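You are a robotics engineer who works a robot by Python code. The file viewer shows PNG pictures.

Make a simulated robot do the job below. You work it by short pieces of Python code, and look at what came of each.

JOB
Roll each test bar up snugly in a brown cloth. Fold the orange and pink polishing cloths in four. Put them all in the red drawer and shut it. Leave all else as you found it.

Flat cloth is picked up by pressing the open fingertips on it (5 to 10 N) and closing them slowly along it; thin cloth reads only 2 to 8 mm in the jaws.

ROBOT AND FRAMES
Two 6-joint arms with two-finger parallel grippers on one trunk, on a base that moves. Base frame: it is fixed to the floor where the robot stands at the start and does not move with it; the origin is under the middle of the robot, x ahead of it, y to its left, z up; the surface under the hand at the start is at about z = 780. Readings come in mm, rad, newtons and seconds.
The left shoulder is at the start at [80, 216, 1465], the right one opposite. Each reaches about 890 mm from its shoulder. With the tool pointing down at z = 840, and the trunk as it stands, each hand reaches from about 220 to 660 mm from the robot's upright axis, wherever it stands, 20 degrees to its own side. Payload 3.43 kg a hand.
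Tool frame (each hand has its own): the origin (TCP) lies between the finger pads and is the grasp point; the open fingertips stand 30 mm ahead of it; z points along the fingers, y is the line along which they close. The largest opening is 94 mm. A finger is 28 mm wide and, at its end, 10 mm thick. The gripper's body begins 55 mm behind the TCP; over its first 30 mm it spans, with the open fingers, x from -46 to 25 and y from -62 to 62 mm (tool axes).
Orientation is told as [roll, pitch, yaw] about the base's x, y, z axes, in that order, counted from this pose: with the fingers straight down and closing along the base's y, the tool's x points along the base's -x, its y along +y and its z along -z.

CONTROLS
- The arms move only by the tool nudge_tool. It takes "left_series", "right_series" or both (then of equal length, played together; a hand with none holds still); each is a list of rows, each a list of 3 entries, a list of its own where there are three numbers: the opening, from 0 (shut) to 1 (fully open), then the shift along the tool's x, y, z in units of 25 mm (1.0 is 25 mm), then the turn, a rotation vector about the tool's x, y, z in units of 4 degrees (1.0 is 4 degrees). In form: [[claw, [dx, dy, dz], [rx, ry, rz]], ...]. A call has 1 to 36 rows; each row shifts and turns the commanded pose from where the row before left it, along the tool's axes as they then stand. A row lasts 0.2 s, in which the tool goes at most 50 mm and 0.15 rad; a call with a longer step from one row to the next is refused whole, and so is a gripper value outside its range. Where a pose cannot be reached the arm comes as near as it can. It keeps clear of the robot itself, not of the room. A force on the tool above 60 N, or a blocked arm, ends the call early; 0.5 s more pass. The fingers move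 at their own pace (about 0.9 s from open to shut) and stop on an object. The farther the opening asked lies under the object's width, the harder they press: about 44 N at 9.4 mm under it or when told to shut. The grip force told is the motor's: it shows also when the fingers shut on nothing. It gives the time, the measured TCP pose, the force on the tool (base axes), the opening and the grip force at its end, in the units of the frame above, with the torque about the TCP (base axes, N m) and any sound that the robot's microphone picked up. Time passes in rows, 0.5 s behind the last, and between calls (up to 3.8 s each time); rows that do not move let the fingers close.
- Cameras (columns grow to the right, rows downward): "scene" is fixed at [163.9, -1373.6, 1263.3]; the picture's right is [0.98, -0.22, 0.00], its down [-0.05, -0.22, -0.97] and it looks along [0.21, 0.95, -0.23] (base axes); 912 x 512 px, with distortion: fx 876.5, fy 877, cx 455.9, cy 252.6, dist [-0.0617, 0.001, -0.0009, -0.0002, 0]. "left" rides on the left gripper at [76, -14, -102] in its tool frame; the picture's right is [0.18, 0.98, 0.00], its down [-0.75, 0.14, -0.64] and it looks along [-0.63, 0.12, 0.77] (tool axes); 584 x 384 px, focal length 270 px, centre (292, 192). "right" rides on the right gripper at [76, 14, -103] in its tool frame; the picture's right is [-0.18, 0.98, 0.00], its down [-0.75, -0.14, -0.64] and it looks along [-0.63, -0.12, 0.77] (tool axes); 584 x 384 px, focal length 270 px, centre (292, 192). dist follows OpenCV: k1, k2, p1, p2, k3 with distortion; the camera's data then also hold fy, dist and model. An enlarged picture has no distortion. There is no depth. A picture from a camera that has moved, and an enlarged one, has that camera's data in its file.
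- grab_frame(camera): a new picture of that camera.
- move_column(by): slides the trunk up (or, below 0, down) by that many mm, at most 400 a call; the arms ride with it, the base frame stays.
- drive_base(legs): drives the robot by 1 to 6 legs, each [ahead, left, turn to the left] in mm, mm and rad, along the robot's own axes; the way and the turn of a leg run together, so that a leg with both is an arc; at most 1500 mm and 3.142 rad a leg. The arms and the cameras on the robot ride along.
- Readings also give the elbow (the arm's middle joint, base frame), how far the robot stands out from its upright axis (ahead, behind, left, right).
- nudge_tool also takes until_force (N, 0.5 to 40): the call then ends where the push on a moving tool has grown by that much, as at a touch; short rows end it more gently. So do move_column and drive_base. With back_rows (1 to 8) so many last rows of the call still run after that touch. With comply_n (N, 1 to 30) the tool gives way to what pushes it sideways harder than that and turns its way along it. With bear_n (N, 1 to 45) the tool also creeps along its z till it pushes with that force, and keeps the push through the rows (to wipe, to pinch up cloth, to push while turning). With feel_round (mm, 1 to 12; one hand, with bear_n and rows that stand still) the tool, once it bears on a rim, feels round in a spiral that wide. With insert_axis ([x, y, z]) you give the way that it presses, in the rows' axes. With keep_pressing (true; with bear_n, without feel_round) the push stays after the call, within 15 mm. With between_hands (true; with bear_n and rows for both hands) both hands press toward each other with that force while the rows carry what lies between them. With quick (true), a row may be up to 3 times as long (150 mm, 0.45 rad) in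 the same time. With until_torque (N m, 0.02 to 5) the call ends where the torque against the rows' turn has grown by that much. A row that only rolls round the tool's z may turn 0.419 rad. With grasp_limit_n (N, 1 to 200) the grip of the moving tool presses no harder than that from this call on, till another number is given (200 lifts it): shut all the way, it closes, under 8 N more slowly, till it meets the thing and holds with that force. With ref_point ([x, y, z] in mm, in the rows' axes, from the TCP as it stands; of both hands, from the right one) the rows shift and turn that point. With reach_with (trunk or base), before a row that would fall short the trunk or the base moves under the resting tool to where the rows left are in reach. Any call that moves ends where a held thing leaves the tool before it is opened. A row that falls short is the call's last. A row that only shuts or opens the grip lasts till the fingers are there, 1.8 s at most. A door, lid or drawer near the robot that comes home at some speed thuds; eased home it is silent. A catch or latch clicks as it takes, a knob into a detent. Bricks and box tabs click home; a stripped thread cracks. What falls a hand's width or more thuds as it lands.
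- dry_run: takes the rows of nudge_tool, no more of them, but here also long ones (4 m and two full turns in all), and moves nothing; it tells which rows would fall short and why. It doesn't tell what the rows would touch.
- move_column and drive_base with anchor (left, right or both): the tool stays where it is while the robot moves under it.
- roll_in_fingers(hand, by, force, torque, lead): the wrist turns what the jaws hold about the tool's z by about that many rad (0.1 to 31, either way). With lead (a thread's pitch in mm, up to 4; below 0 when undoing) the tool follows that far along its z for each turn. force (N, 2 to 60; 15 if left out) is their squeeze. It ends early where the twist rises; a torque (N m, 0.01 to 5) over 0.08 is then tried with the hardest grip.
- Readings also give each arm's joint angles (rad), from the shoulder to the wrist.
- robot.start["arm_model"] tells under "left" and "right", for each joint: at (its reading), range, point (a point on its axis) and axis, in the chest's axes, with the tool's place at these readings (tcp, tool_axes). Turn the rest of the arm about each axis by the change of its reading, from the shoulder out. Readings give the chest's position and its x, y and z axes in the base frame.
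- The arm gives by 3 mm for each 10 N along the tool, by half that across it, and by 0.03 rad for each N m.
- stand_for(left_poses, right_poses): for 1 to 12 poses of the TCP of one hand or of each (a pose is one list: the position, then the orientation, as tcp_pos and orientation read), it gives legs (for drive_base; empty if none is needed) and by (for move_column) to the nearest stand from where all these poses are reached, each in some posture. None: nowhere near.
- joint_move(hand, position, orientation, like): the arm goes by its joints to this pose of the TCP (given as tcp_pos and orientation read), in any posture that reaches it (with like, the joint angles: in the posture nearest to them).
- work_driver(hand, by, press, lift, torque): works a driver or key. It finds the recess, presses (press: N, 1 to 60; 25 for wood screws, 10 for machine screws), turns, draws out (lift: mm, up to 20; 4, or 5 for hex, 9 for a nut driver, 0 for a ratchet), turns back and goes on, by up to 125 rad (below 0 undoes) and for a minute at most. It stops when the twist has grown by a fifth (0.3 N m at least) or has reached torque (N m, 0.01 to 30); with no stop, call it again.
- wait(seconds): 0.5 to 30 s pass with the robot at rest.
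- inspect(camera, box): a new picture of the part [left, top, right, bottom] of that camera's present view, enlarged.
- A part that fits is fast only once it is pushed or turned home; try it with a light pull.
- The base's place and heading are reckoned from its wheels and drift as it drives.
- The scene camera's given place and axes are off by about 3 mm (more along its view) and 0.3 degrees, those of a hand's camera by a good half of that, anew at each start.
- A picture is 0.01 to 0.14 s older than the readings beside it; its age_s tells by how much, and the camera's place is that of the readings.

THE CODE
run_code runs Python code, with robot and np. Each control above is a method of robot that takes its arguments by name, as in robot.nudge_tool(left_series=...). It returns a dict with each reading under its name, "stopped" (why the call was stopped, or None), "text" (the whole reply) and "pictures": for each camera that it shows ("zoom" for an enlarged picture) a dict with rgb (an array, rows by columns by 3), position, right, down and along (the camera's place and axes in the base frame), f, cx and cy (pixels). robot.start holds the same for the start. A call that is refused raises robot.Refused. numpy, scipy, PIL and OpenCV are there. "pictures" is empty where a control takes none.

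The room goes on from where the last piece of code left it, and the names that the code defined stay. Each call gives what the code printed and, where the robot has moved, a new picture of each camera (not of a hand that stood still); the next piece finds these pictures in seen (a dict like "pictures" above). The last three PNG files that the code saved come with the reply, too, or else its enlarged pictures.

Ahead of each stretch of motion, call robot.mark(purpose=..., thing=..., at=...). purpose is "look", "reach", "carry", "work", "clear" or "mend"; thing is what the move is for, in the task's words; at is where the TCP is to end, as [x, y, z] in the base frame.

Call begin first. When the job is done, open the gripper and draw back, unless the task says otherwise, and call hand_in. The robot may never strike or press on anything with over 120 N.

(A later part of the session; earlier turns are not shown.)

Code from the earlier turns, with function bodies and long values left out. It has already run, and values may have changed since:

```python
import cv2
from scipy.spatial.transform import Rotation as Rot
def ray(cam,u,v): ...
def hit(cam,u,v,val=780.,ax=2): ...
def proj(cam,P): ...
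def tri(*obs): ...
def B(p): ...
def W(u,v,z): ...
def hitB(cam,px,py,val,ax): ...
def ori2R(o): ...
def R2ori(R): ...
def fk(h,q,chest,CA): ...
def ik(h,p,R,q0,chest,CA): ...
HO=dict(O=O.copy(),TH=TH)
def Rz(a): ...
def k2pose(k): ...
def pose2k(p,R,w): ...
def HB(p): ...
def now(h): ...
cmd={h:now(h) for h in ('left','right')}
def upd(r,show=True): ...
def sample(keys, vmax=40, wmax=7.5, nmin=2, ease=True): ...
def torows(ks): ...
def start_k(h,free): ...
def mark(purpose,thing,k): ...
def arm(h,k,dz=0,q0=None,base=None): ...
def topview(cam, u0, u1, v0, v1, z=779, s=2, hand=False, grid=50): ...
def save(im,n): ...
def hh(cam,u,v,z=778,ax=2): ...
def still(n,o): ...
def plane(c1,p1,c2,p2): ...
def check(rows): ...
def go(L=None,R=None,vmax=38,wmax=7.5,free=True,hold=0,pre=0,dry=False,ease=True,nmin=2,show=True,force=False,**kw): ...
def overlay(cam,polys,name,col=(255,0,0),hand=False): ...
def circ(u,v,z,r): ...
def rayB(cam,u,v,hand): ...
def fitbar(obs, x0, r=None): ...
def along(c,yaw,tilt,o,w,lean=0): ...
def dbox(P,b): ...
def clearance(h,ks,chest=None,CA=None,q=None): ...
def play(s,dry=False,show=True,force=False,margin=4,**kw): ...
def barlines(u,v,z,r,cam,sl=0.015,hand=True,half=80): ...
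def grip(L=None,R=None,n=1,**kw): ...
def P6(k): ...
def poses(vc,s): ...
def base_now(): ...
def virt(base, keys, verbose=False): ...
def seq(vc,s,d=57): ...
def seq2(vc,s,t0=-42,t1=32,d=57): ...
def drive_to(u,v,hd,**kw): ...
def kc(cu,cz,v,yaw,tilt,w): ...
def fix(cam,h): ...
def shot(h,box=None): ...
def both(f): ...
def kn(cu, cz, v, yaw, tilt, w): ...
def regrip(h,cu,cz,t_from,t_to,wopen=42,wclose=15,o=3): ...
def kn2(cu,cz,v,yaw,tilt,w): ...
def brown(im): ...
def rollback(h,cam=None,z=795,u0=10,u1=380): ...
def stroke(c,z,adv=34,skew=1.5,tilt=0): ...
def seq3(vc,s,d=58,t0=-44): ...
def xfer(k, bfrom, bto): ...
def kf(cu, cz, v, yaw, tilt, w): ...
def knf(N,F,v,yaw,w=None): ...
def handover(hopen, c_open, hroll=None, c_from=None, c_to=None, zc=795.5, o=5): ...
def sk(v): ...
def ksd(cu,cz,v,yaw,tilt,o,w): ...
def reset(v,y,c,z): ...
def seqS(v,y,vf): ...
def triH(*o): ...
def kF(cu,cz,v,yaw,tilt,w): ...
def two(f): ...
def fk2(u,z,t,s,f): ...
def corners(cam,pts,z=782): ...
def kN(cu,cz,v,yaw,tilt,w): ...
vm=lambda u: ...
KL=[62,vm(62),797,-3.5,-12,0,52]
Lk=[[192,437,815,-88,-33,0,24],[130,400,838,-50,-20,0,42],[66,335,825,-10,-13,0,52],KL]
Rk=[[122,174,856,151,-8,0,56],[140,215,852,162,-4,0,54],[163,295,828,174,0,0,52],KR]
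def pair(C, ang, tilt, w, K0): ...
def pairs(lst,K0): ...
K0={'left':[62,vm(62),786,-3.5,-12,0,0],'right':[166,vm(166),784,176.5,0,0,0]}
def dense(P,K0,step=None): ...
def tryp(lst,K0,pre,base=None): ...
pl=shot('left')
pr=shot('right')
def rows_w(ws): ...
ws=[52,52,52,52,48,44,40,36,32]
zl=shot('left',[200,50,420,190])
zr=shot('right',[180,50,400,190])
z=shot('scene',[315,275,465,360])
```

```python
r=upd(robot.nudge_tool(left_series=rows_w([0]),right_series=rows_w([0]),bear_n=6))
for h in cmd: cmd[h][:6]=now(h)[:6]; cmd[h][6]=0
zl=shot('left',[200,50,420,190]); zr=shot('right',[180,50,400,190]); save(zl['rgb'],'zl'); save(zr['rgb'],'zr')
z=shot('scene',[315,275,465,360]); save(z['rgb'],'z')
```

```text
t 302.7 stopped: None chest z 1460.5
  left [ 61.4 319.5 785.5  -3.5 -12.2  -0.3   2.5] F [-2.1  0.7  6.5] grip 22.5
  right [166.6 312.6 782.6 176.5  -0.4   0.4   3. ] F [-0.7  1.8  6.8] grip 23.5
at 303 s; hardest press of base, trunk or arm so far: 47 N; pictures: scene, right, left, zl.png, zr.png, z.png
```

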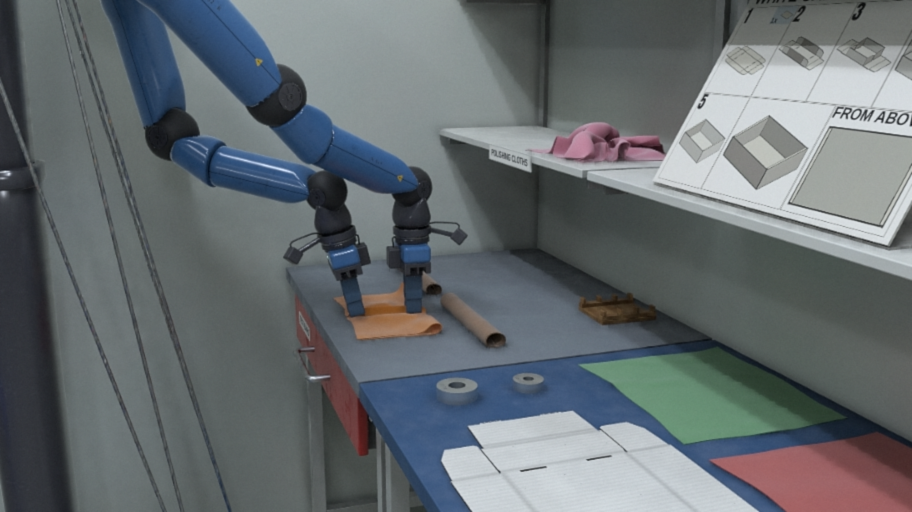

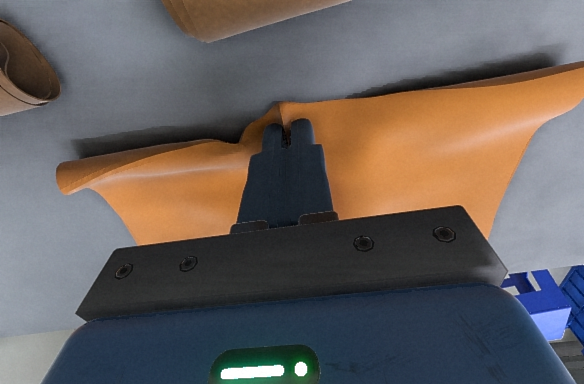

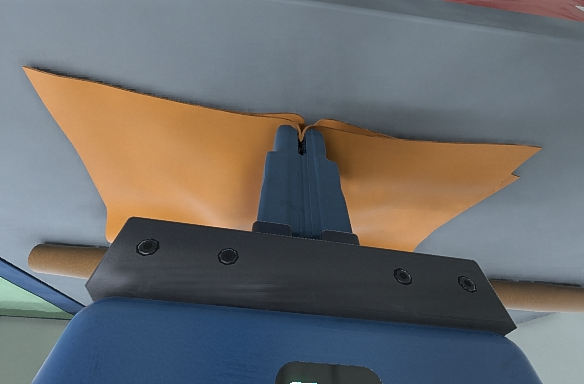

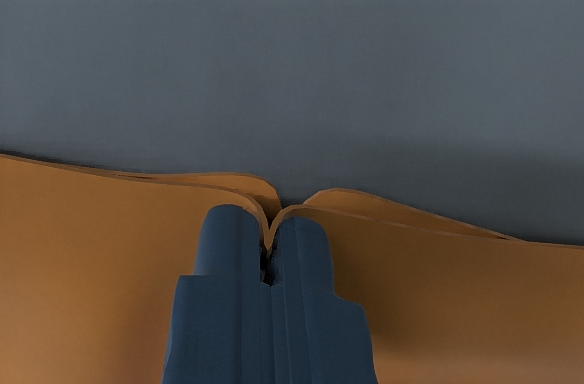

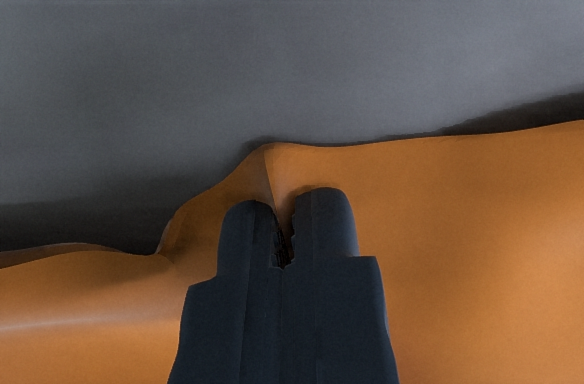

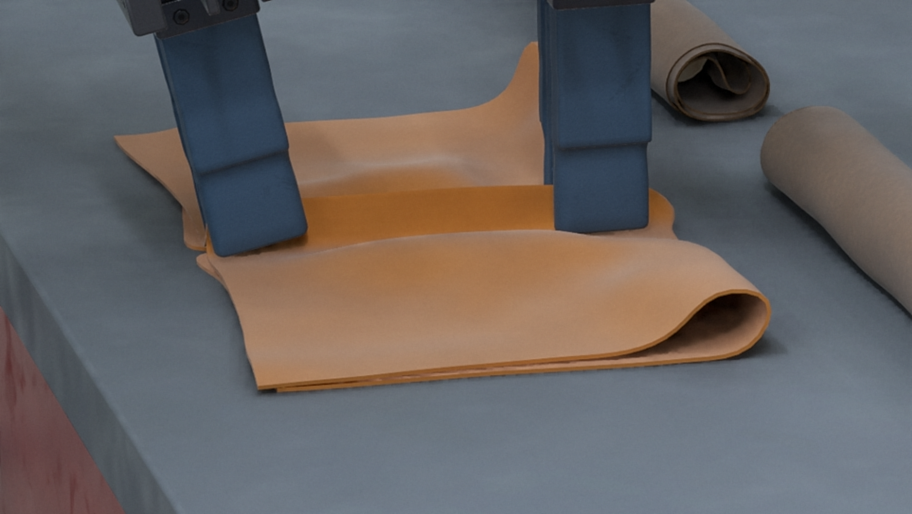

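```python
K0={'left':[61.4,319.5,785.5,-3.5,-12,0,0],'right':[166.4,312.4,782.7,176.5,0,0,0]}
C0=(np.array(K0['left'][:3])+K0['right'][:3])/2; print(C0)
mark('work','orange polishing cloth',[125,345,945,-70,0,0,0])
r=go(**pairs([((C0[0],C0[1]+2,800),-1,0,0),((C0[0],C0[1]+8,820),-5,0,0)],K0),vmax=14,free=True)
zl=shot('left',[150,20,450,210]); save(zl['rgb'],'zl')
z=shot('scene',[315,255,465,350]); save(z['rgb'],'z')
```

```text
[113.9 315.9 784.1]
t 304.2 stopped: None chest z 1460.4
  left [ 61.7 332.2 818.2  -8.6 -11.9  -0.7   2.4] F [-0.1 -0.1 -0.7] grip 23.1
  right [165.4 314.6 815.6 171.4   0.5  -0.1   3. ] F [-2.   1.5 -0.8] grip 23.1
at 304 s; hardest press of base, trunk or arm so far: 47 N; pictures: scene, right, left, zl.png, z.png
```

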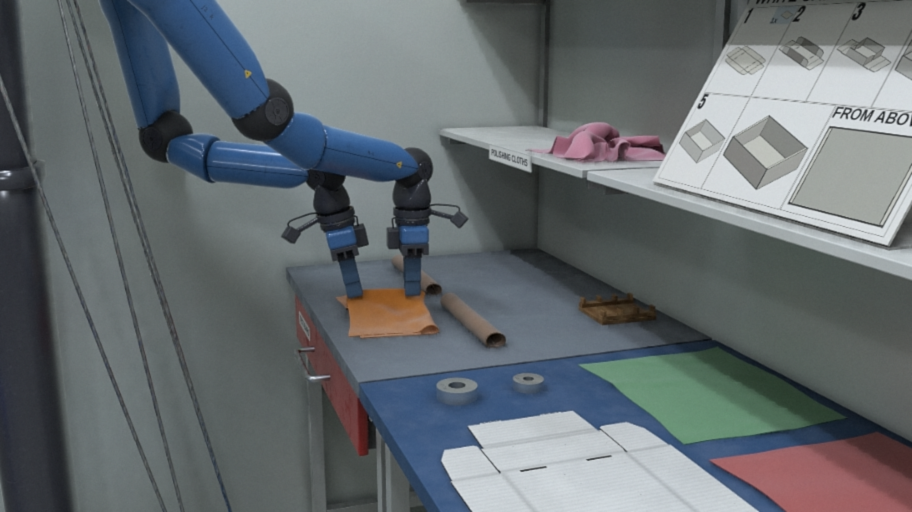

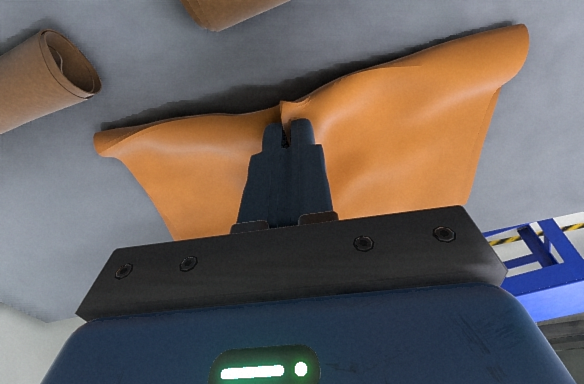

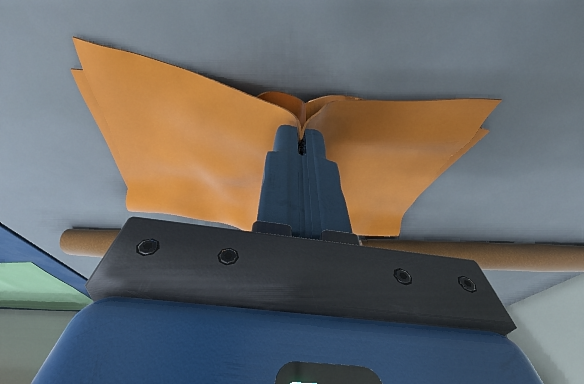

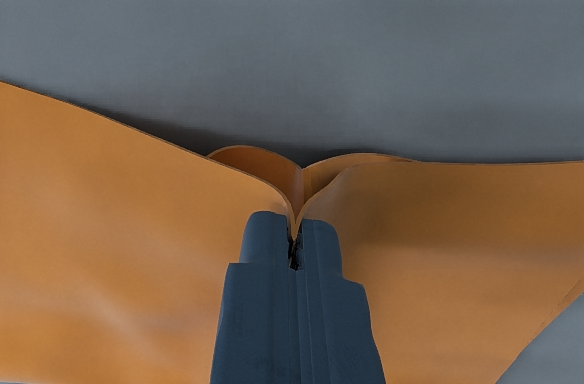

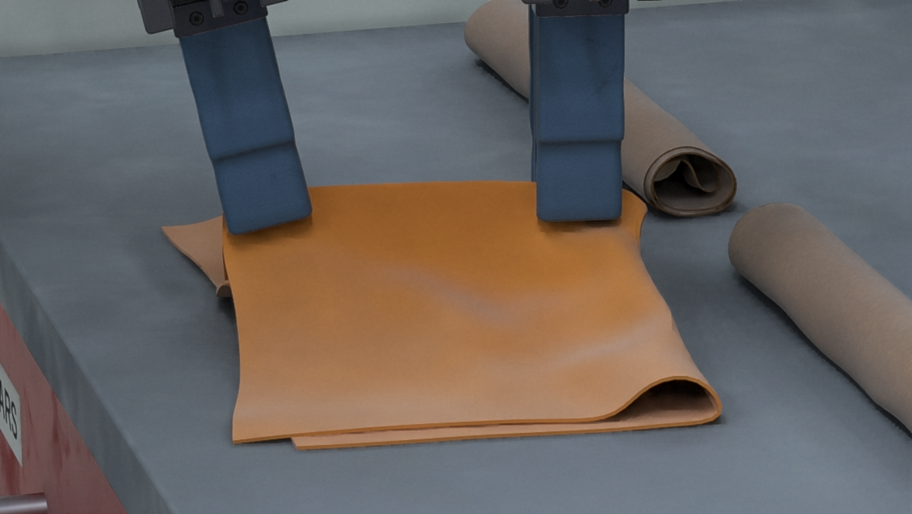

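```python
pl=shot('left'); pr=shot('right')
save(topview(pl,0,260,130,520,z=783,s=3,hand=True,grid=20),'t')
zl=shot('left',[240,70,370,155]); save(cv2.resize(zl['rgb'],None,fx=1.5,fy=1.5),'zl')
z=shot('scene',[335,285,385,315]); save(z['rgb'],'z')
print(corners(pl,[(73,37),(71,70),(501,99),(489,130)],782.5))
```

```text
[array([ 23.4, 213.6, 782.5]), array([ 41.7, 201.6, 782.5]), array([ 48.2, 455.9, 782.5]), array([ 71.5, 462.8, 782.5])]
at 304 s; hardest press of base, trunk or arm so far: 47 N; pictures: t.png, zl.png, z.png
```

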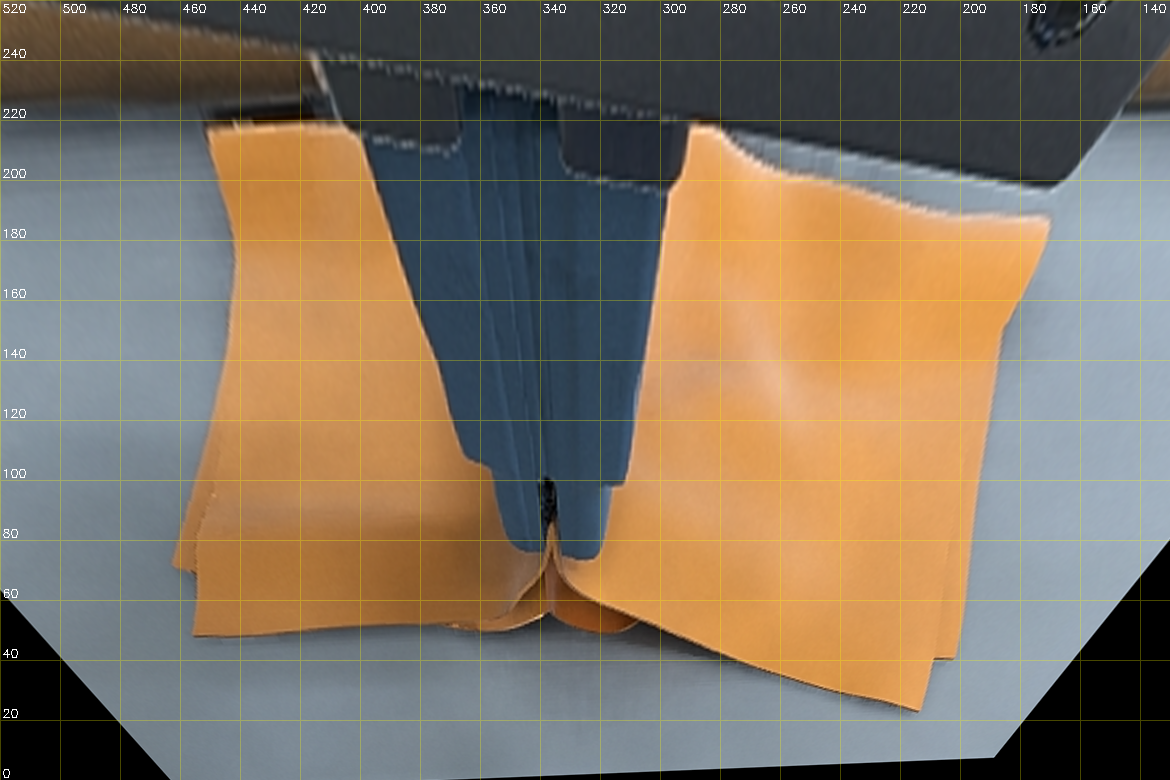

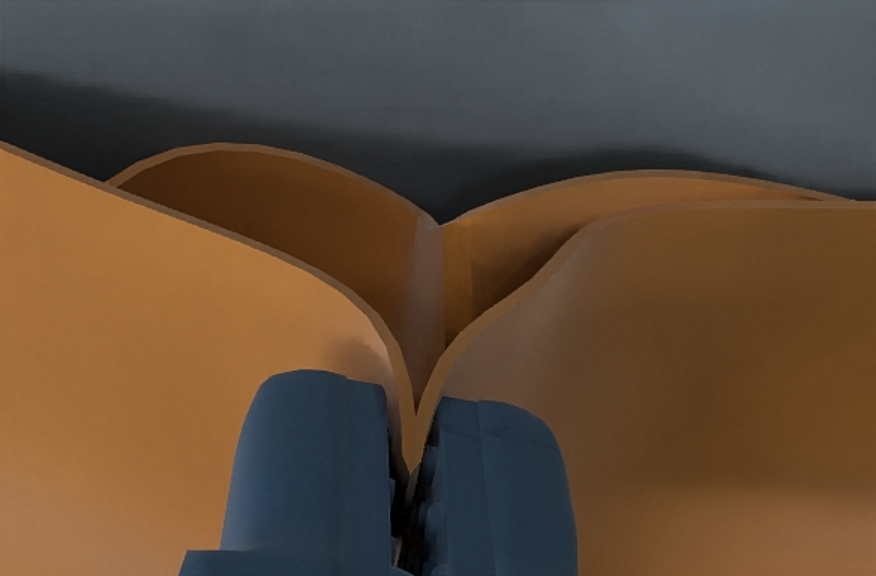

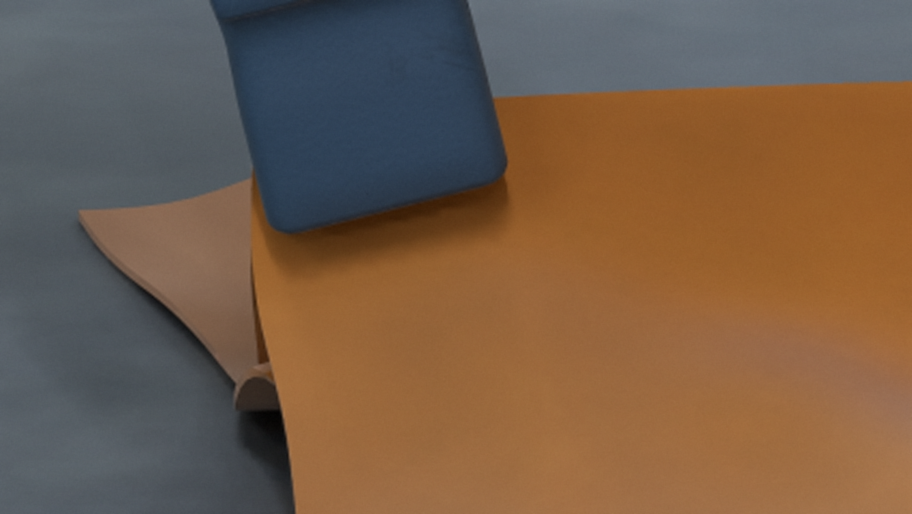

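```python
mark('mend','orange polishing cloth',[62,333,786,-8.5,-12,0,50])
r=grip(L=50)
zl=shot('left',[170,40,430,210]); save(zl['rgb'],'zl')
z=shot('scene',[315,255,465,350]); save(z['rgb'],'z')
```

```text
t 305.2 stopped: None chest z 1460.5
  left [ 61.8 332.4 818.5  -9.  -11.9  -0.8  49.7] F [-0.5  1.1  0.9] grip 0.0
  right [165.5 314.7 815.5 171.4   0.5  -0.1   3. ] F [-1.9  1.6 -0.7] grip 23.3
  > left_mean force: [-0.22, 0.23, -0.14]
  > right_mean force: [-2.1, 1.3, -0.67]
at 305 s; hardest press of base, trunk or arm so far: 47 N; pictures: scene, left, zl.png, z.png
```

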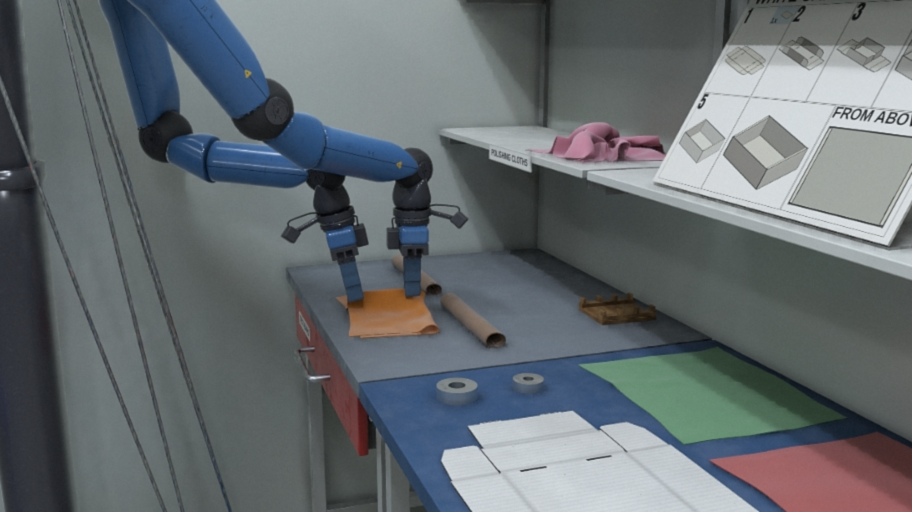

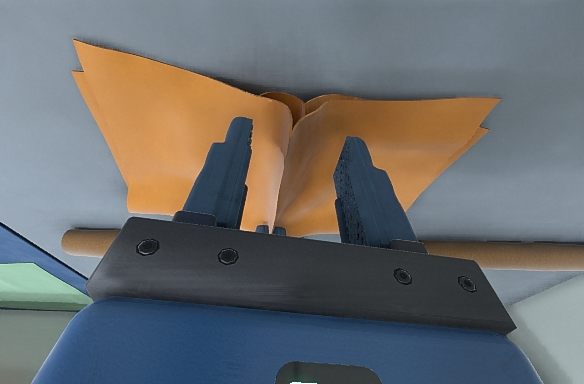

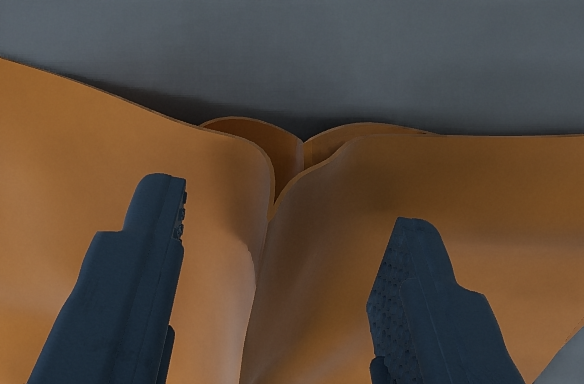

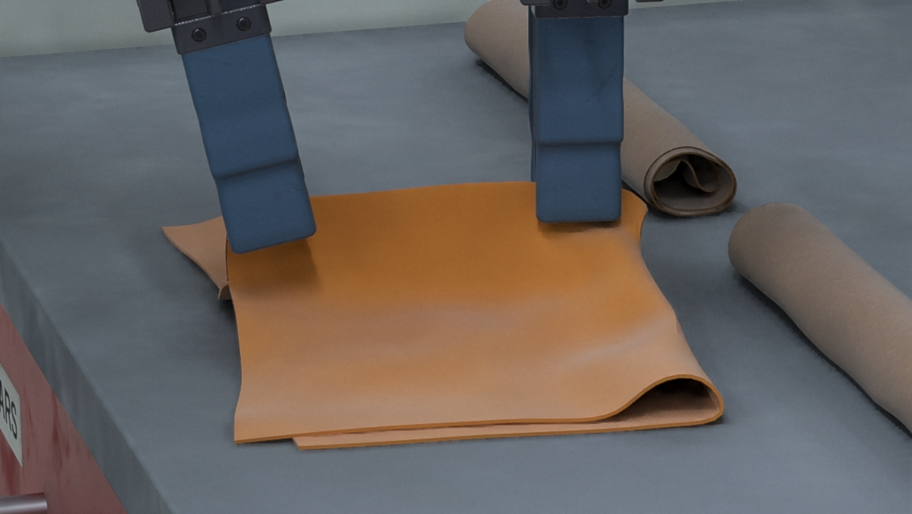

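```python
r=go(L=[[63,333.5,787.5,-8,-12,0,50]],R=[[165.5,314.7,811,171.5,0,0,0]],vmax=14,show=True)
zl=shot('left',[170,40,430,210]); save(zl['rgb'],'zl0')
def rows_c(ws): return [[float(w/94),[0.004*(-1)**i,0,0],[0,0,0]] for i,w in enumerate(ws)]
ws=[50,50,50]+list(np.arange(46,13,-4.0))
r=upd(robot.nudge_tool(left_series=rows_c(ws),bear_n=6))
cmd['left'][:6]=now('left')[:6]; cmd['left'][6]=ws[-1]
zl=shot('left',[170,40,430,210]); save(zl['rgb'],'zl')
z=shot('scene',[315,255,465,350]); save(z['rgb'],'z')
```

```text
t 306.5 stopped: None chest z 1460.5
  left [ 63.3 333.6 787.   -8.  -12.1  -0.1  49.7] F [0.6 0.8 1.3] grip 0.0
  right [165.2 314.9 811.6 171.4   0.   -0.3   3. ] F [-1.5  0.2 -0.2] grip 23.6
t 319.0 stopped: None chest z 1460.5
  left [ 64.4 333.2 785.3  -7.6 -12.3  -0.1  14.4] F [-0.4  0.2  5.8] grip 1.4
  right [165.  315.1 811.5 171.4   0.   -0.3   3. ] F [-1.8  0.3 -0.2] grip 23.0
at 319 s; hardest press of base, trunk or arm so far: 47 N; pictures: scene, right, left, zl0.png, zl.png, z.png
```

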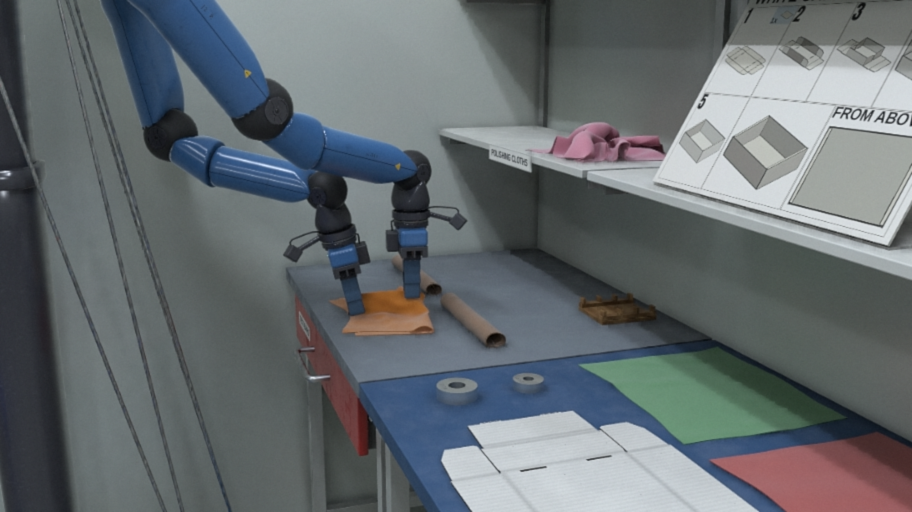

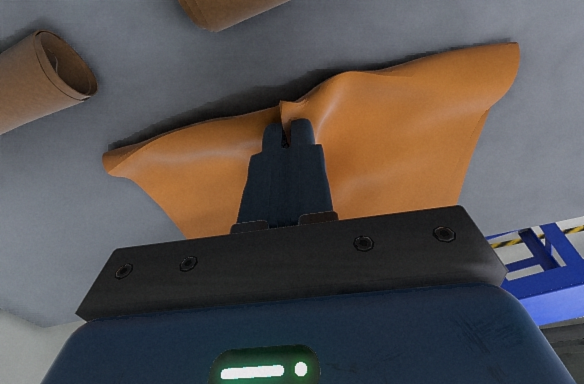

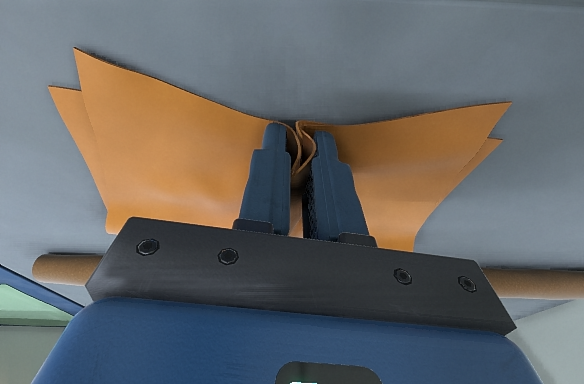

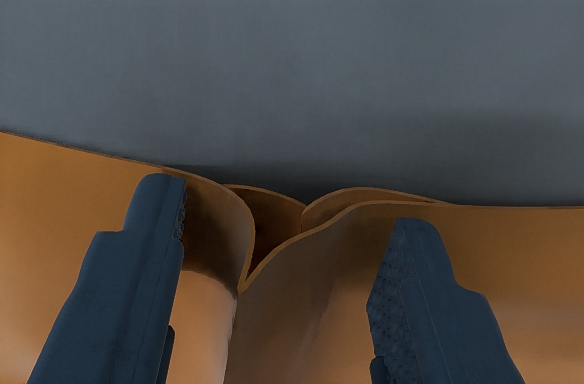

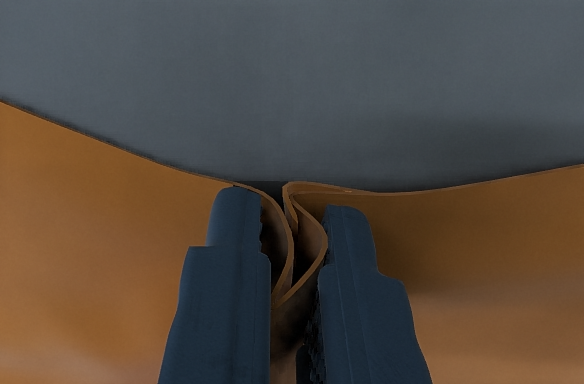

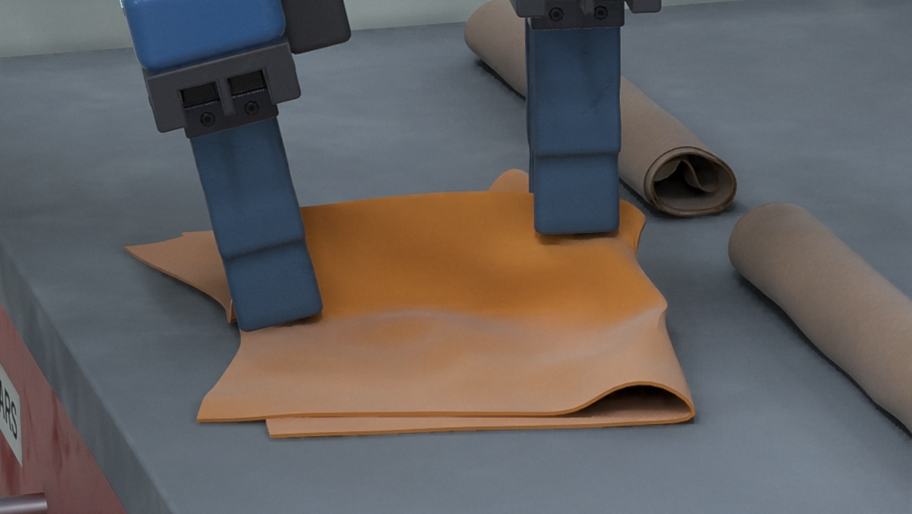

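```python
r=upd(robot.nudge_tool(left_series=rows_w([0]),bear_n=5))
cmd['left'][:6]=now('left')[:6]; cmd['left'][6]=0
zl=shot('left',[240,90,370,175]); save(zl['rgb'],'zl')
pl=shot('left')
save(topview(pl,0,260,130,520,z=783,s=3,hand=True,grid=20),'t')
```

```text
t 320.3 stopped: None chest z 1460.5
  left [ 64.4 332.8 785.3  -8.  -12.2  -0.1   6.9] F [ 0.4 -1.1  5.9] grip 19.3
  right [165.  314.9 811.5 171.4   0.   -0.3   3. ] F [-1.8  0.4 -0.3] grip 23.7
at 320 s; hardest press of base, trunk or arm so far: 47 N; pictures: scene, left, zl.png, t.png
```

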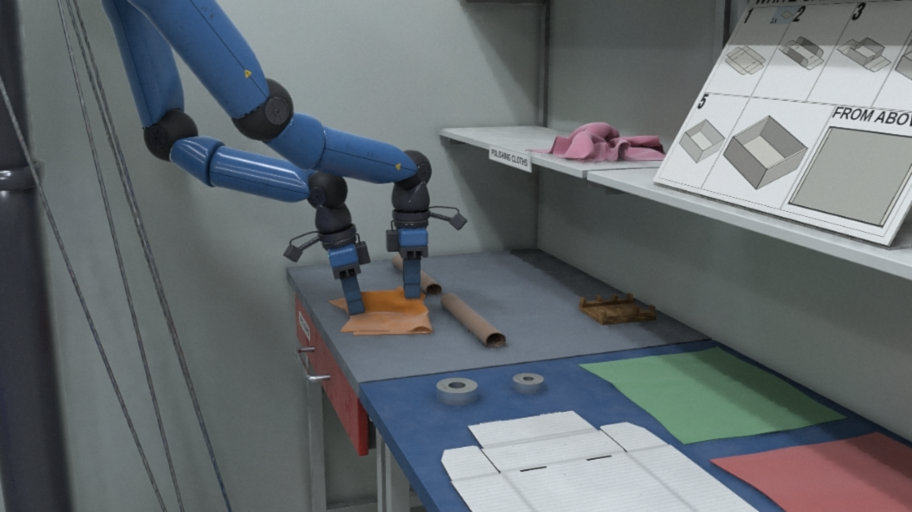

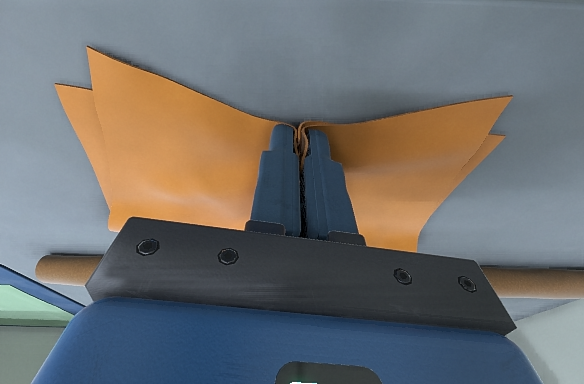

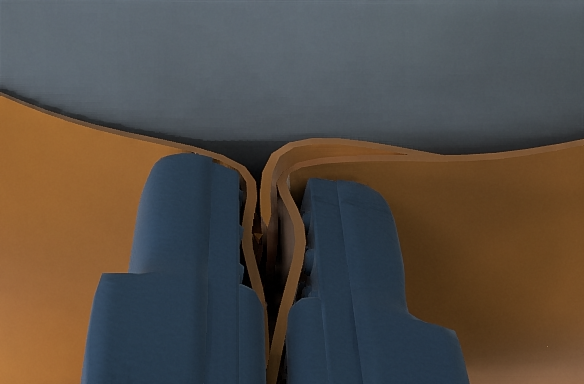

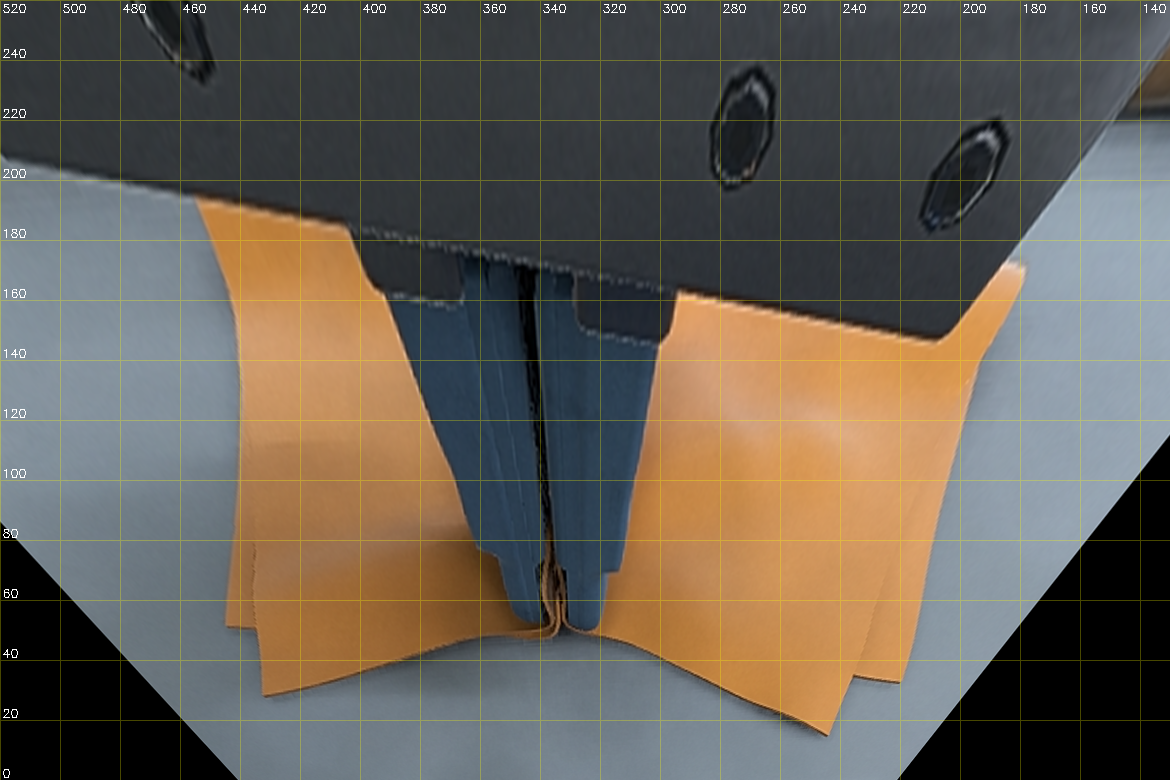

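```python
def pair(C,ang,tilt,w,lean,K0):
    Rb=Rz(HO['TH']); c0=(np.array(K0['left'][:3])+np.array(K0['right'][:3]))/2
    dR=Rb@Rot.from_euler('x',lean,degrees=True).as_matrix()@Rot.from_euler('y',tilt,degrees=True).as_matrix()@Rz(np.radians(ang))@Rb.T
    out={}
    for h in K0:
        p,R=k2pose(K0[h]); k=pose2k(HO['O']+Rb@np.array(C,float)+dR@(p-(HO['O']+Rb@c0)),dR@R,w)
        k[3]+=360*round((K0[h][3]+ang-k[3])/360); out[h]=k
    return out
def pairs(lst,K0):
    P=[pair(a[0],a[1],a[2],a[3],a[4] if len(a)>4 else 0,K0) for a in lst]; return dict(L=[p['left'] for p in P],R=[p['right'] for p in P])
K0={'left':list(now('left')[:6])+[0],'right':list(now('right')[:6])+[0]}
C0=(np.array(K0['left'][:3])+K0['right'][:3])/2; print(C0,K0)
print('ridge direction',np.degrees(np.arctan2(K0['right'][1]-K0['left'][1],K0['right'][0]-K0['left'][0])))
AN=-170
up=[(C0,0,0,0),((C0[0],C0[1]+10,845),-8,0,0),((112,345,925),-30,0,0),((100,300,940),-90,0,0),((75,240,935),-145,0,0)]
for nm,lay in (('to right',[((62,185,925),AN,0,0,0),((62,160,880),AN,0,0,8),((62,115,830),AN,0,0,18),((62,80,802),AN,0,0,22)]),
               ('to left',[((62,40,925),AN,0,0,0),((62,65,880),AN,0,0,-8),((62,110,830),AN,0,0,-18),((62,145,802),AN,0,0,-22)])):
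    print(nm,tryp(up+lay,K0,([],[])))
    P=pairs(lay,K0); print(np.round(P['L'][-1]),np.round(P['R'][-1]))
```

```text
[114.7 323.8 798.4] {'left': [np.float64(64.36314195827616), np.float64(332.8350962689117), np.float64(785.2768394597489), np.float64(-8.035210703392297), np.float64(-12.193195735776854), np.float64(-0.12426815998779579), 0], 'right': [np.float64(165.03170646759304), np.float64(314.8539818368224), np.float64(811.5003749992187), np.float64(171.373248026597), np.float64(0.042971321622602414), np.float64(-0.2832377787476522), 0]}
ridge direction -10.127200589217164
to right (32, ['left hand would fall short: row 28, 29, 30, 31, 32 (row 28: the arm is stretched; short by 3.0 mm and 0.0 rad'])
[ 113.   85.  790. -178.   12.   20.    0.] [ 11.  75. 814.   1.   0.  22.   0.]
to left (36, ['left hand would fall short: row 28, 29, 30, 31, 32, 33, 34, 35, 36 (row 28: the arm is stretched; short by 26.0 mm and 0.052 rad; the last pose is in '])
[ 113.  140.  790. -178.   12.  -24.    0.] [ 11. 150. 814.   1.   0. -22.   0.]
at 320 s; hardest press of base, trunk or arm so far: 47 N; pictures: scene
```

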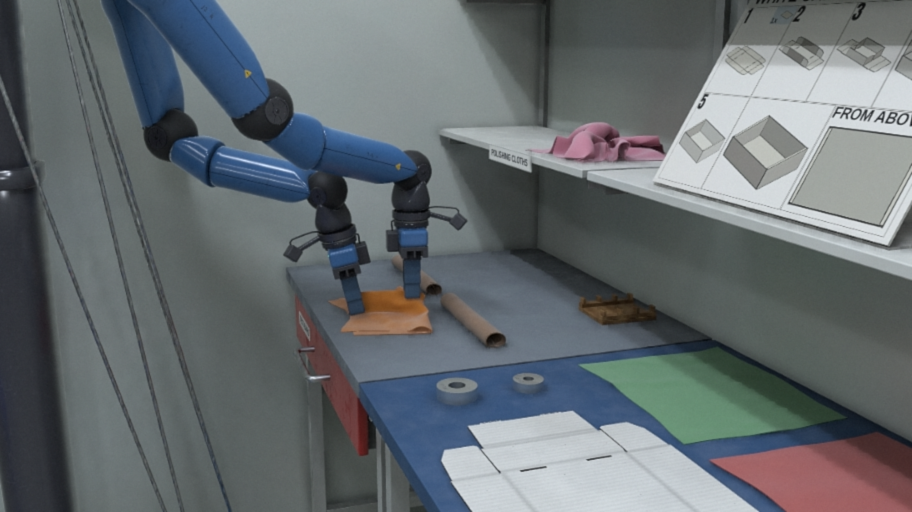

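```python
b0=base_now()
up=[(C0,0,0,0),((C0[0],C0[1]+10,845),-8,0,0),((112,345,925),-30,0,0),((100,330,945),-85,0,0)]
Pu=pairs(up,K0); su=dense(Pu,K0); print(len(su['left']),tryp(up,K0,([],[])))
for base in ([-388,200,1460.5,0],[-400,180,1460.5,0],[-388,230,1460.5,0]):
    idx=[2,4,6,8,10,len(su['left'])-1]
    pre=([xfer(su['left'][i],b0,base) for i in idx],[xfer(su['right'][i],b0,base) for i in idx])
    st=((100+base[0]-b0[0],330+base[1]-b0[1],945),-85,0,0)
    for nm,lay in (('to right',[((75,195,938),-140,0,0),((62,190,925),AN,0,0,0),((62,165,880),AN,0,0,8),((62,120,830),AN,0,0,18),((62,85,802),AN,0,0,22)]),
               ('to left',[((75,90,938),-140,0,0),((62,40,925),AN,0,0,0),((62,65,880),AN,0,0,-8),((62,110,830),AN,0,0,-18),((62,145,802),AN,0,0,-22)])):
        print(base,nm,tryp([st]+lay,K0,pre,base))
```

```text
12 (12, ['every row is in reach'])
[-388, 200, 1460.5, 0] to right (25, ['left hand would fall short: row 21, 23, 24, 25 (row 21: the arm would meet the other arm; short by 12.0 mm and 0.035 rad; the last pose is in reach wi'])
[-388, 200, 1460.5, 0] to left (25, ['right hand would fall short: row 24, 25 (row 24: the arm would meet the other arm; short by 31.0 mm and 0.07 rad'])
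[-400, 180, 1460.5, 0] to right (25, ['left hand would fall short: row 20, 21, 23, 24, 25 (row 20: the arm would meet the other arm; short by 5.0 mm and 0.035 rad; the last pose is in reach'])
[-400, 180, 1460.5, 0] to left (25, ['left hand would fall short: row 25 (row 25: joint 6 at its end (1 is at the shoulder); short by 13.0 mm and 0.017 rad', 'right hand would fall short: row 23, 24, 25 (row 23: the arm would meet the other arm; short by 17.0 mm and 0.035 rad'])
[-388, 230, 1460.5, 0] to right (25, ['left hand would fall short: row 23, 24, 25 (row 23: the arm is stretched; short by 28.0 mm and 0.07 rad; the last pose is in reach with the trunk move'])
[-388, 230, 1460.5, 0] to left (25, ['left hand would fall short: row 20, 21, 22, 24, 25 (row 20: the arm is stretched; short by 10.0 mm and 0.07 rad'])
at 320 s; hardest press of base, trunk or arm so far: 47 N; pictures: scene
```

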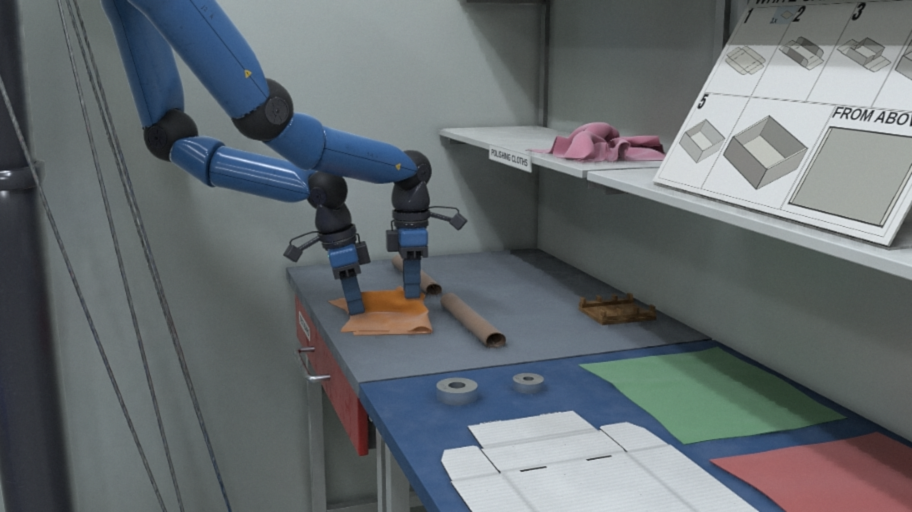

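```python
def trylay(base,lay):
    idx=[3,7,len(su['left'])-1]
    pre=([xfer(su['left'][i],b0,base) for i in idx],[xfer(su['right'][i],b0,base) for i in idx])
    c=(pre[0][-1][:3]+pre[1][-1][:3])/2
    st=(c,-85+base[3],0,0)
    n,t=tryp([st]+lay,K0,pre,base)
    return n,[x.replace('hand would fall short','').replace('the arm ','')[:95] for x in t]
for base in ([-388.5,329.3,1460.5,0],[-350,300,1460.5,0],[-350,260,1460.5,0],[-370,230,1460.5,-12],[-388,200,1460.5,-15]):
  for ve in (85,130):
    for tl in (0,-6):
        lay=[((75,ve+120,938),-140,0,0),((62,ve+105,925),AN,tl,0,0),((62,ve+80,880),AN,tl,0,8),((62,ve+35,830),AN,tl,0,18),((62,ve,802+tl*0.8),AN,tl,0,22)]
        print(base,ve,tl,trylay(base,lay))
```

```text
[-388.5, 329.3, 1460.5, 0] 85 0 (22, ['left : row 19, 20, 21, 22 (row 19: is stretched; short by 42.0 mm and 0.105 rad'])
[-388.5, 329.3, 1460.5, 0] 85 -6 (22, ['left : row 19, 20, 21, 22 (row 19: is stretched; short by 24.0 mm and 0.07 rad'])
[-388.5, 329.3, 1460.5, 0] 130 0 (22, ['left : row 19, 20, 21, 22 (row 19: is stretched; short by 18.0 mm and 0.052 rad; the last pose '])
[-388.5, 329.3, 1460.5, 0] 130 -6 (22, ['left : row 20, 21, 22 (row 20: is stretched; short by 37.0 mm and 0.105 rad; the last pose is i'])
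[-350, 300, 1460.5, 0] 85 0 (22, ['left : row 20, 21, 22 (row 20: is stretched; short by 38.0 mm and 0.105 rad; the last pose is i'])
[-350, 300, 1460.5, 0] 85 -6 (22, ['left : row 20, 21, 22 (row 20: is stretched; short by 24.0 mm and 0.07 rad; the last pose is in'])
[-350, 300, 1460.5, 0] 130 0 (22, ['left : row 20, 21, 22 (row 20: is stretched; short by 16.0 mm and 0.035 rad; the last pose is i'])
[-350, 300, 1460.5, 0] 130 -6 (22, ['left : row 21, 22 (row 21: is stretched; short by 39.0 mm and 0.07 rad'])
[-350, 260, 1460.5, 0] 85 0 (22, ['left : row 20, 21, 22 (row 20: is stretched; short by 18.0 mm and 0.052 rad; the last pose is i'])
[-350, 260, 1460.5, 0] 85 -6 (22, ['left : row 20, 21, 22 (row 20: is stretched; short by 5.0 mm and 0.017 rad; the last pose is in'])
[-350, 260, 1460.5, 0] 130 0 (22, ['left : row 21, 22 (row 21: is stretched; short by 33.0 mm and 0.07 rad; the last pose is in rea'])
[-350, 260, 1460.5, 0] 130 -6 (22, ['left : row 21, 22 (row 21: is stretched; short by 19.0 mm and 0.035 rad'])
[-370, 230, 1460.5, -12] 85 0 (21, ['left : row 20, 21 (row 20: is stretched; short by 18.0 mm and 0.035 rad'])
[-370, 230, 1460.5, -12] 85 -6 (21, ['left : row 20, 21 (row 20: is stretched; short by 6.0 mm and 0.017 rad'])
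[-370, 230, 1460.5, -12] 130 0 (21, ['left : row 16, 17, 21 (row 16: would meet the other arm; short by 4.0 mm and 0.017 rad'])
[-370, 230, 1460.5, -12] 130 -6 (21, ['left : row 16, 17, 21 (row 16: would meet the other arm; short by 3.0 mm and 0.017 rad'])
[-388, 200, 1460.5, -15] 85 0 (20, ['left : row 16, 19, 20 (row 16: would meet the other arm; short by 15.0 mm and 0.035 rad'])
[-388, 200, 1460.5, -15] 85 -6 (20, ['left : row 20 (row 20: is stretched; short by 26.0 mm and 0.035 rad'])
[-388, 200, 1460.5, -15] 130 0 (20, ['left : row 15, 16, 17, 20 (row 15: would meet the other arm; short by 14.0 mm and 0.07 rad', 'right : row 16 (row 16: would meet the other arm; short by 13.0 mm and 0.035 rad'])
[-388, 200, 1460.5, -15] 130 -6 (20, ['left : row 15, 16, 17, 20 (row 15: would meet the other arm; short by 13.0 mm and 0.07 rad'])
at 320 s; hardest press of base, trunk or arm so far: 47 N; pictures: scene
```

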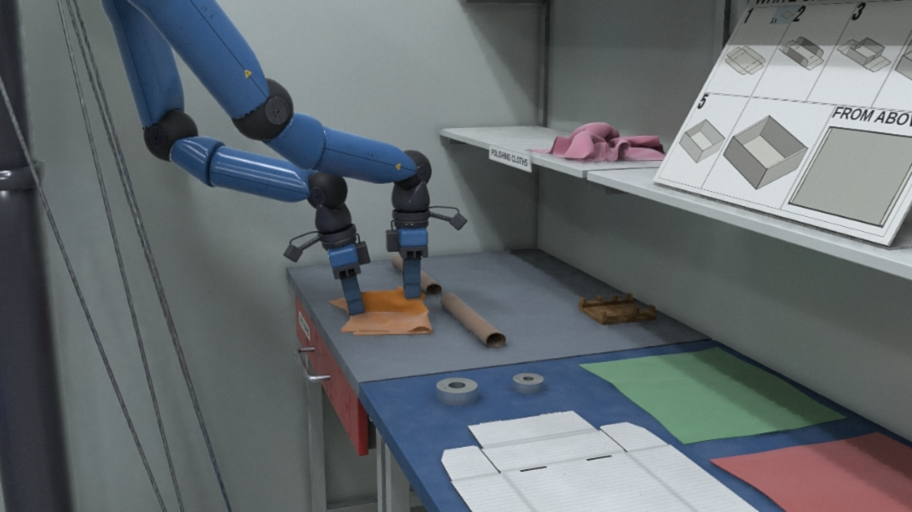

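```python
def layR(ve,tl,ln=22): return [((75,ve+120,938),-140,0,0),((62,ve+105,925),AN,tl,0,0),((62,ve+80,880),AN,tl,0,ln*.36),((62,ve+35,830),AN,tl,0,ln*.8),((62,ve,802+tl*0.8),AN,tl,0,ln)]
def layL(ve,tl,ln=22): return [((75,ve-60,938),-140,0,0),((62,ve-105,925),AN,tl,0,0),((62,ve-80,880),AN,tl,0,-ln*.36),((62,ve-35,830),AN,tl,0,-ln*.8),((62,ve,802+tl*0.8),AN,tl,0,-ln)]
for base in ([-388.5,329.3,1460.5,0],[-388.5,329.3,1360,0],[-388.5,329.3,1300,0],[-340,300,1460.5,0],[-370,270,1380,0]):
    for nm,lay in (('R85',layR(85,0)),('R85t',layR(85,-6,15)),('L160',layL(160,0)),('L160t',layL(160,-6,15)),('L200t',layL(200,-6,18))):
        print(base,nm,trylay(base,lay))
```

```text
[-388.5, 329.3, 1460.5, 0] R85 (22, ['left : row 19, 20, 21, 22 (row 19: is stretched; short by 42.0 mm and 0.105 rad'])
[-388.5, 329.3, 1460.5, 0] R85t (22, ['left : row 19, 20, 21, 22 (row 19: is stretched; short by 17.0 mm and 0.035 rad; the last pose '])
[-388.5, 329.3, 1460.5, 0] L160 (22, ['left : row 14, 15, 16, 17, 18, 19, 20, 21, 22 (row 14: is stretched; short by 23.0 mm and 0.14 '])
[-388.5, 329.3, 1460.5, 0] L160t (22, ['left : row 14, 15, 16, 17, 18, 19, 20, 21, 22 (row 14: is stretched; short by 22.0 mm and 0.14 '])
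[-388.5, 329.3, 1460.5, 0] L200t (22, ['left : row 16, 17, 18, 19, 20, 21, 22 (row 16: is stretched; short by 17.0 mm and 0.122 rad; th'])
[-388.5, 329.3, 1360, 0] R85 (22, ['left : row 10, 11, 12, 13, 14, 15, 16, 17, 18, 19, 20, 21, 22 (row 10: would meet the other arm', 'right : row 6, 7, 8, 9, 10, 11, 12, 13, 14, 15, 16, 17, 18, 19, 20 (row 6: joint 5 at its end ('])
[-388.5, 329.3, 1360, 0] R85t (22, ['left : row 10, 11, 12, 13, 14, 15, 16, 17, 18, 19, 20, 21, 22 (row 10: would meet the other arm', 'right : row 6, 7, 8, 9, 10, 11, 12, 13, 14, 15, 16, 17, 18, 19 (row 6: joint 5 at its end (1 is'])
[-388.5, 329.3, 1360, 0] L160 (22, ['left : row 8, 9, 10, 11, 12, 13, 14, 15, 16, 17, 18, 19 (row 8: would meet the other arm; short', 'right : row 6, 7, 8, 9, 10, 11, 12, 13, 14, 15, 16, 17, 18, 19 (row 6: joint 5 at its end (1 is'])
[-388.5, 329.3, 1360, 0] L160t (22, ['left : row 8, 9, 10, 11, 12, 13, 14, 15, 16, 17, 18 (row 8: would meet the other arm; short by ', 'right : row 6, 7, 8, 9, 10, 11, 12, 13, 14, 15, 16, 17, 18 (row 6: joint 5 at its end (1 is at '])
[-388.5, 329.3, 1360, 0] L200t (22, ['left : row 9, 10, 11, 12, 13, 14, 15, 16, 17, 18 (row 9: would meet the other arm; short by 8.0', 'right : row 6, 7, 8, 9, 10, 11, 12, 13, 14, 15, 16, 17, 18 (row 6: joint 5 at its end (1 is at '])
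[-388.5, 329.3, 1300, 0] R85 (22, ['left : row 8, 9, 10, 11, 12, 13, 14, 15, 16, 17, 18, 19, 20, 21, 22 (row 8: joint 5 at its end ', 'right : row 5, 6, 7, 8, 9, 10, 11, 12, 13, 14, 15, 16, 17, 18, 19, 20, 21, 22 (row 5: joint 5 a'])
[-388.5, 329.3, 1300, 0] R85t (22, ['left : row 8, 9, 10, 11, 12, 13, 14, 15, 16, 17, 18, 19, 20, 21, 22 (row 8: joint 5 at its end ', 'right : row 5, 6, 7, 8, 9, 10, 11, 12, 13, 14, 15, 16, 17, 18, 19, 20 (row 5: joint 5 at its en'])
[-388.5, 329.3, 1300, 0] L160 (22, ['left : row 7, 8, 9, 10, 11, 12, 13, 14, 15, 16, 17, 18, 19, 20, 21 (row 7: would meet the other', 'right : row 5, 6, 7, 8, 9, 10, 11, 12, 13, 14, 15, 16, 17, 18, 19, 20, 21, 22 (row 5: joint 5 a'])
[-388.5, 329.3, 1300, 0] L160t (22, ['left : row 7, 8, 9, 10, 11, 12, 13, 14, 15, 16, 17, 18, 19, 20 (row 7: would meet the other arm', 'right : row 5, 6, 7, 8, 9, 10, 11, 12, 13, 14, 15, 16, 17, 18, 19, 20 (row 5: joint 5 at its en'])
[-388.5, 329.3, 1300, 0] L200t (22, ['left : row 8, 9, 10, 11, 12, 13, 14, 15, 16, 17, 18, 19, 20 (row 8: would meet the other arm; s', 'right : row 5, 6, 7, 8, 9, 10, 11, 12, 13, 14, 15, 16, 17, 18, 19, 20, 21 (row 5: joint 5 at it'])
[-340, 300, 1460.5, 0] R85 (22, ['left : row 20, 21, 22 (row 20: is stretched; short by 32.0 mm and 0.087 rad; the last pose is i'])
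[-340, 300, 1460.5, 0] R85t (22, ['left : row 20, 21, 22 (row 20: is stretched; short by 7.0 mm and 0.017 rad; the last pose is in'])
[-340, 300, 1460.5, 0] L160 (22, ['left : row 17, 18 (row 17: is stretched; short by 11.0 mm and 0.07 rad'])
[-340, 300, 1460.5, 0] L160t (22, ['every row is in reach'])
[-340, 300, 1460.5, 0] L200t (22, ['every row is in reach'])
[-370, 270, 1380, 0] R85 (22, ['left : row 12, 13, 14, 15, 16, 17, 18, 21, 22 (row 12: joint 5 at its end (1 is at the shoulder', 'right : row 6, 7, 8, 9, 10, 11, 12, 13, 14, 15, 16, 17, 18 (row 6: joint 5 at its end (1 is at '])
[-370, 270, 1380, 0] R85t (22, ['left : row 11, 12, 13, 16, 17, 22 (row 11: joint 5 at its end (1 is at the shoulder); short by ', 'right : row 6, 7, 8, 9, 10, 11, 12, 13, 14, 15, 16, 17 (row 6: joint 5 at its end (1 is at the '])
[-370, 270, 1380, 0] L160 (22, ['left : row 10, 11, 12, 13, 14, 15, 16, 17, 18 (row 10: would meet the other arm; short by 18.0 ', 'right : row 6, 7, 8, 9, 10, 11, 12, 13, 14, 15, 16, 17, 18, 19, 22 (row 6: joint 5 at its end ('])
[-370, 270, 1380, 0] L160t (22, ['left : row 10, 11, 12, 13, 14, 15, 16, 17 (row 10: would meet the other arm; short by 14.0 mm a', 'right : row 6, 7, 8, 9, 10, 11, 12, 13, 14, 15, 16, 17 (row 6: joint 5 at its end (1 is at the '])
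[-370, 270, 1380, 0] L200t (22, ['left : row 11, 12, 13, 14, 15, 16, 17 (row 11: would meet the other arm; short by 6.0 mm and 0.', 'right : row 6, 7, 8, 9, 10, 11, 12, 13, 14, 15, 16, 17, 22 (row 6: joint 5 at its end (1 is at '])
at 320 s; hardest press of base, trunk or arm so far: 47 N; pictures: scene
```

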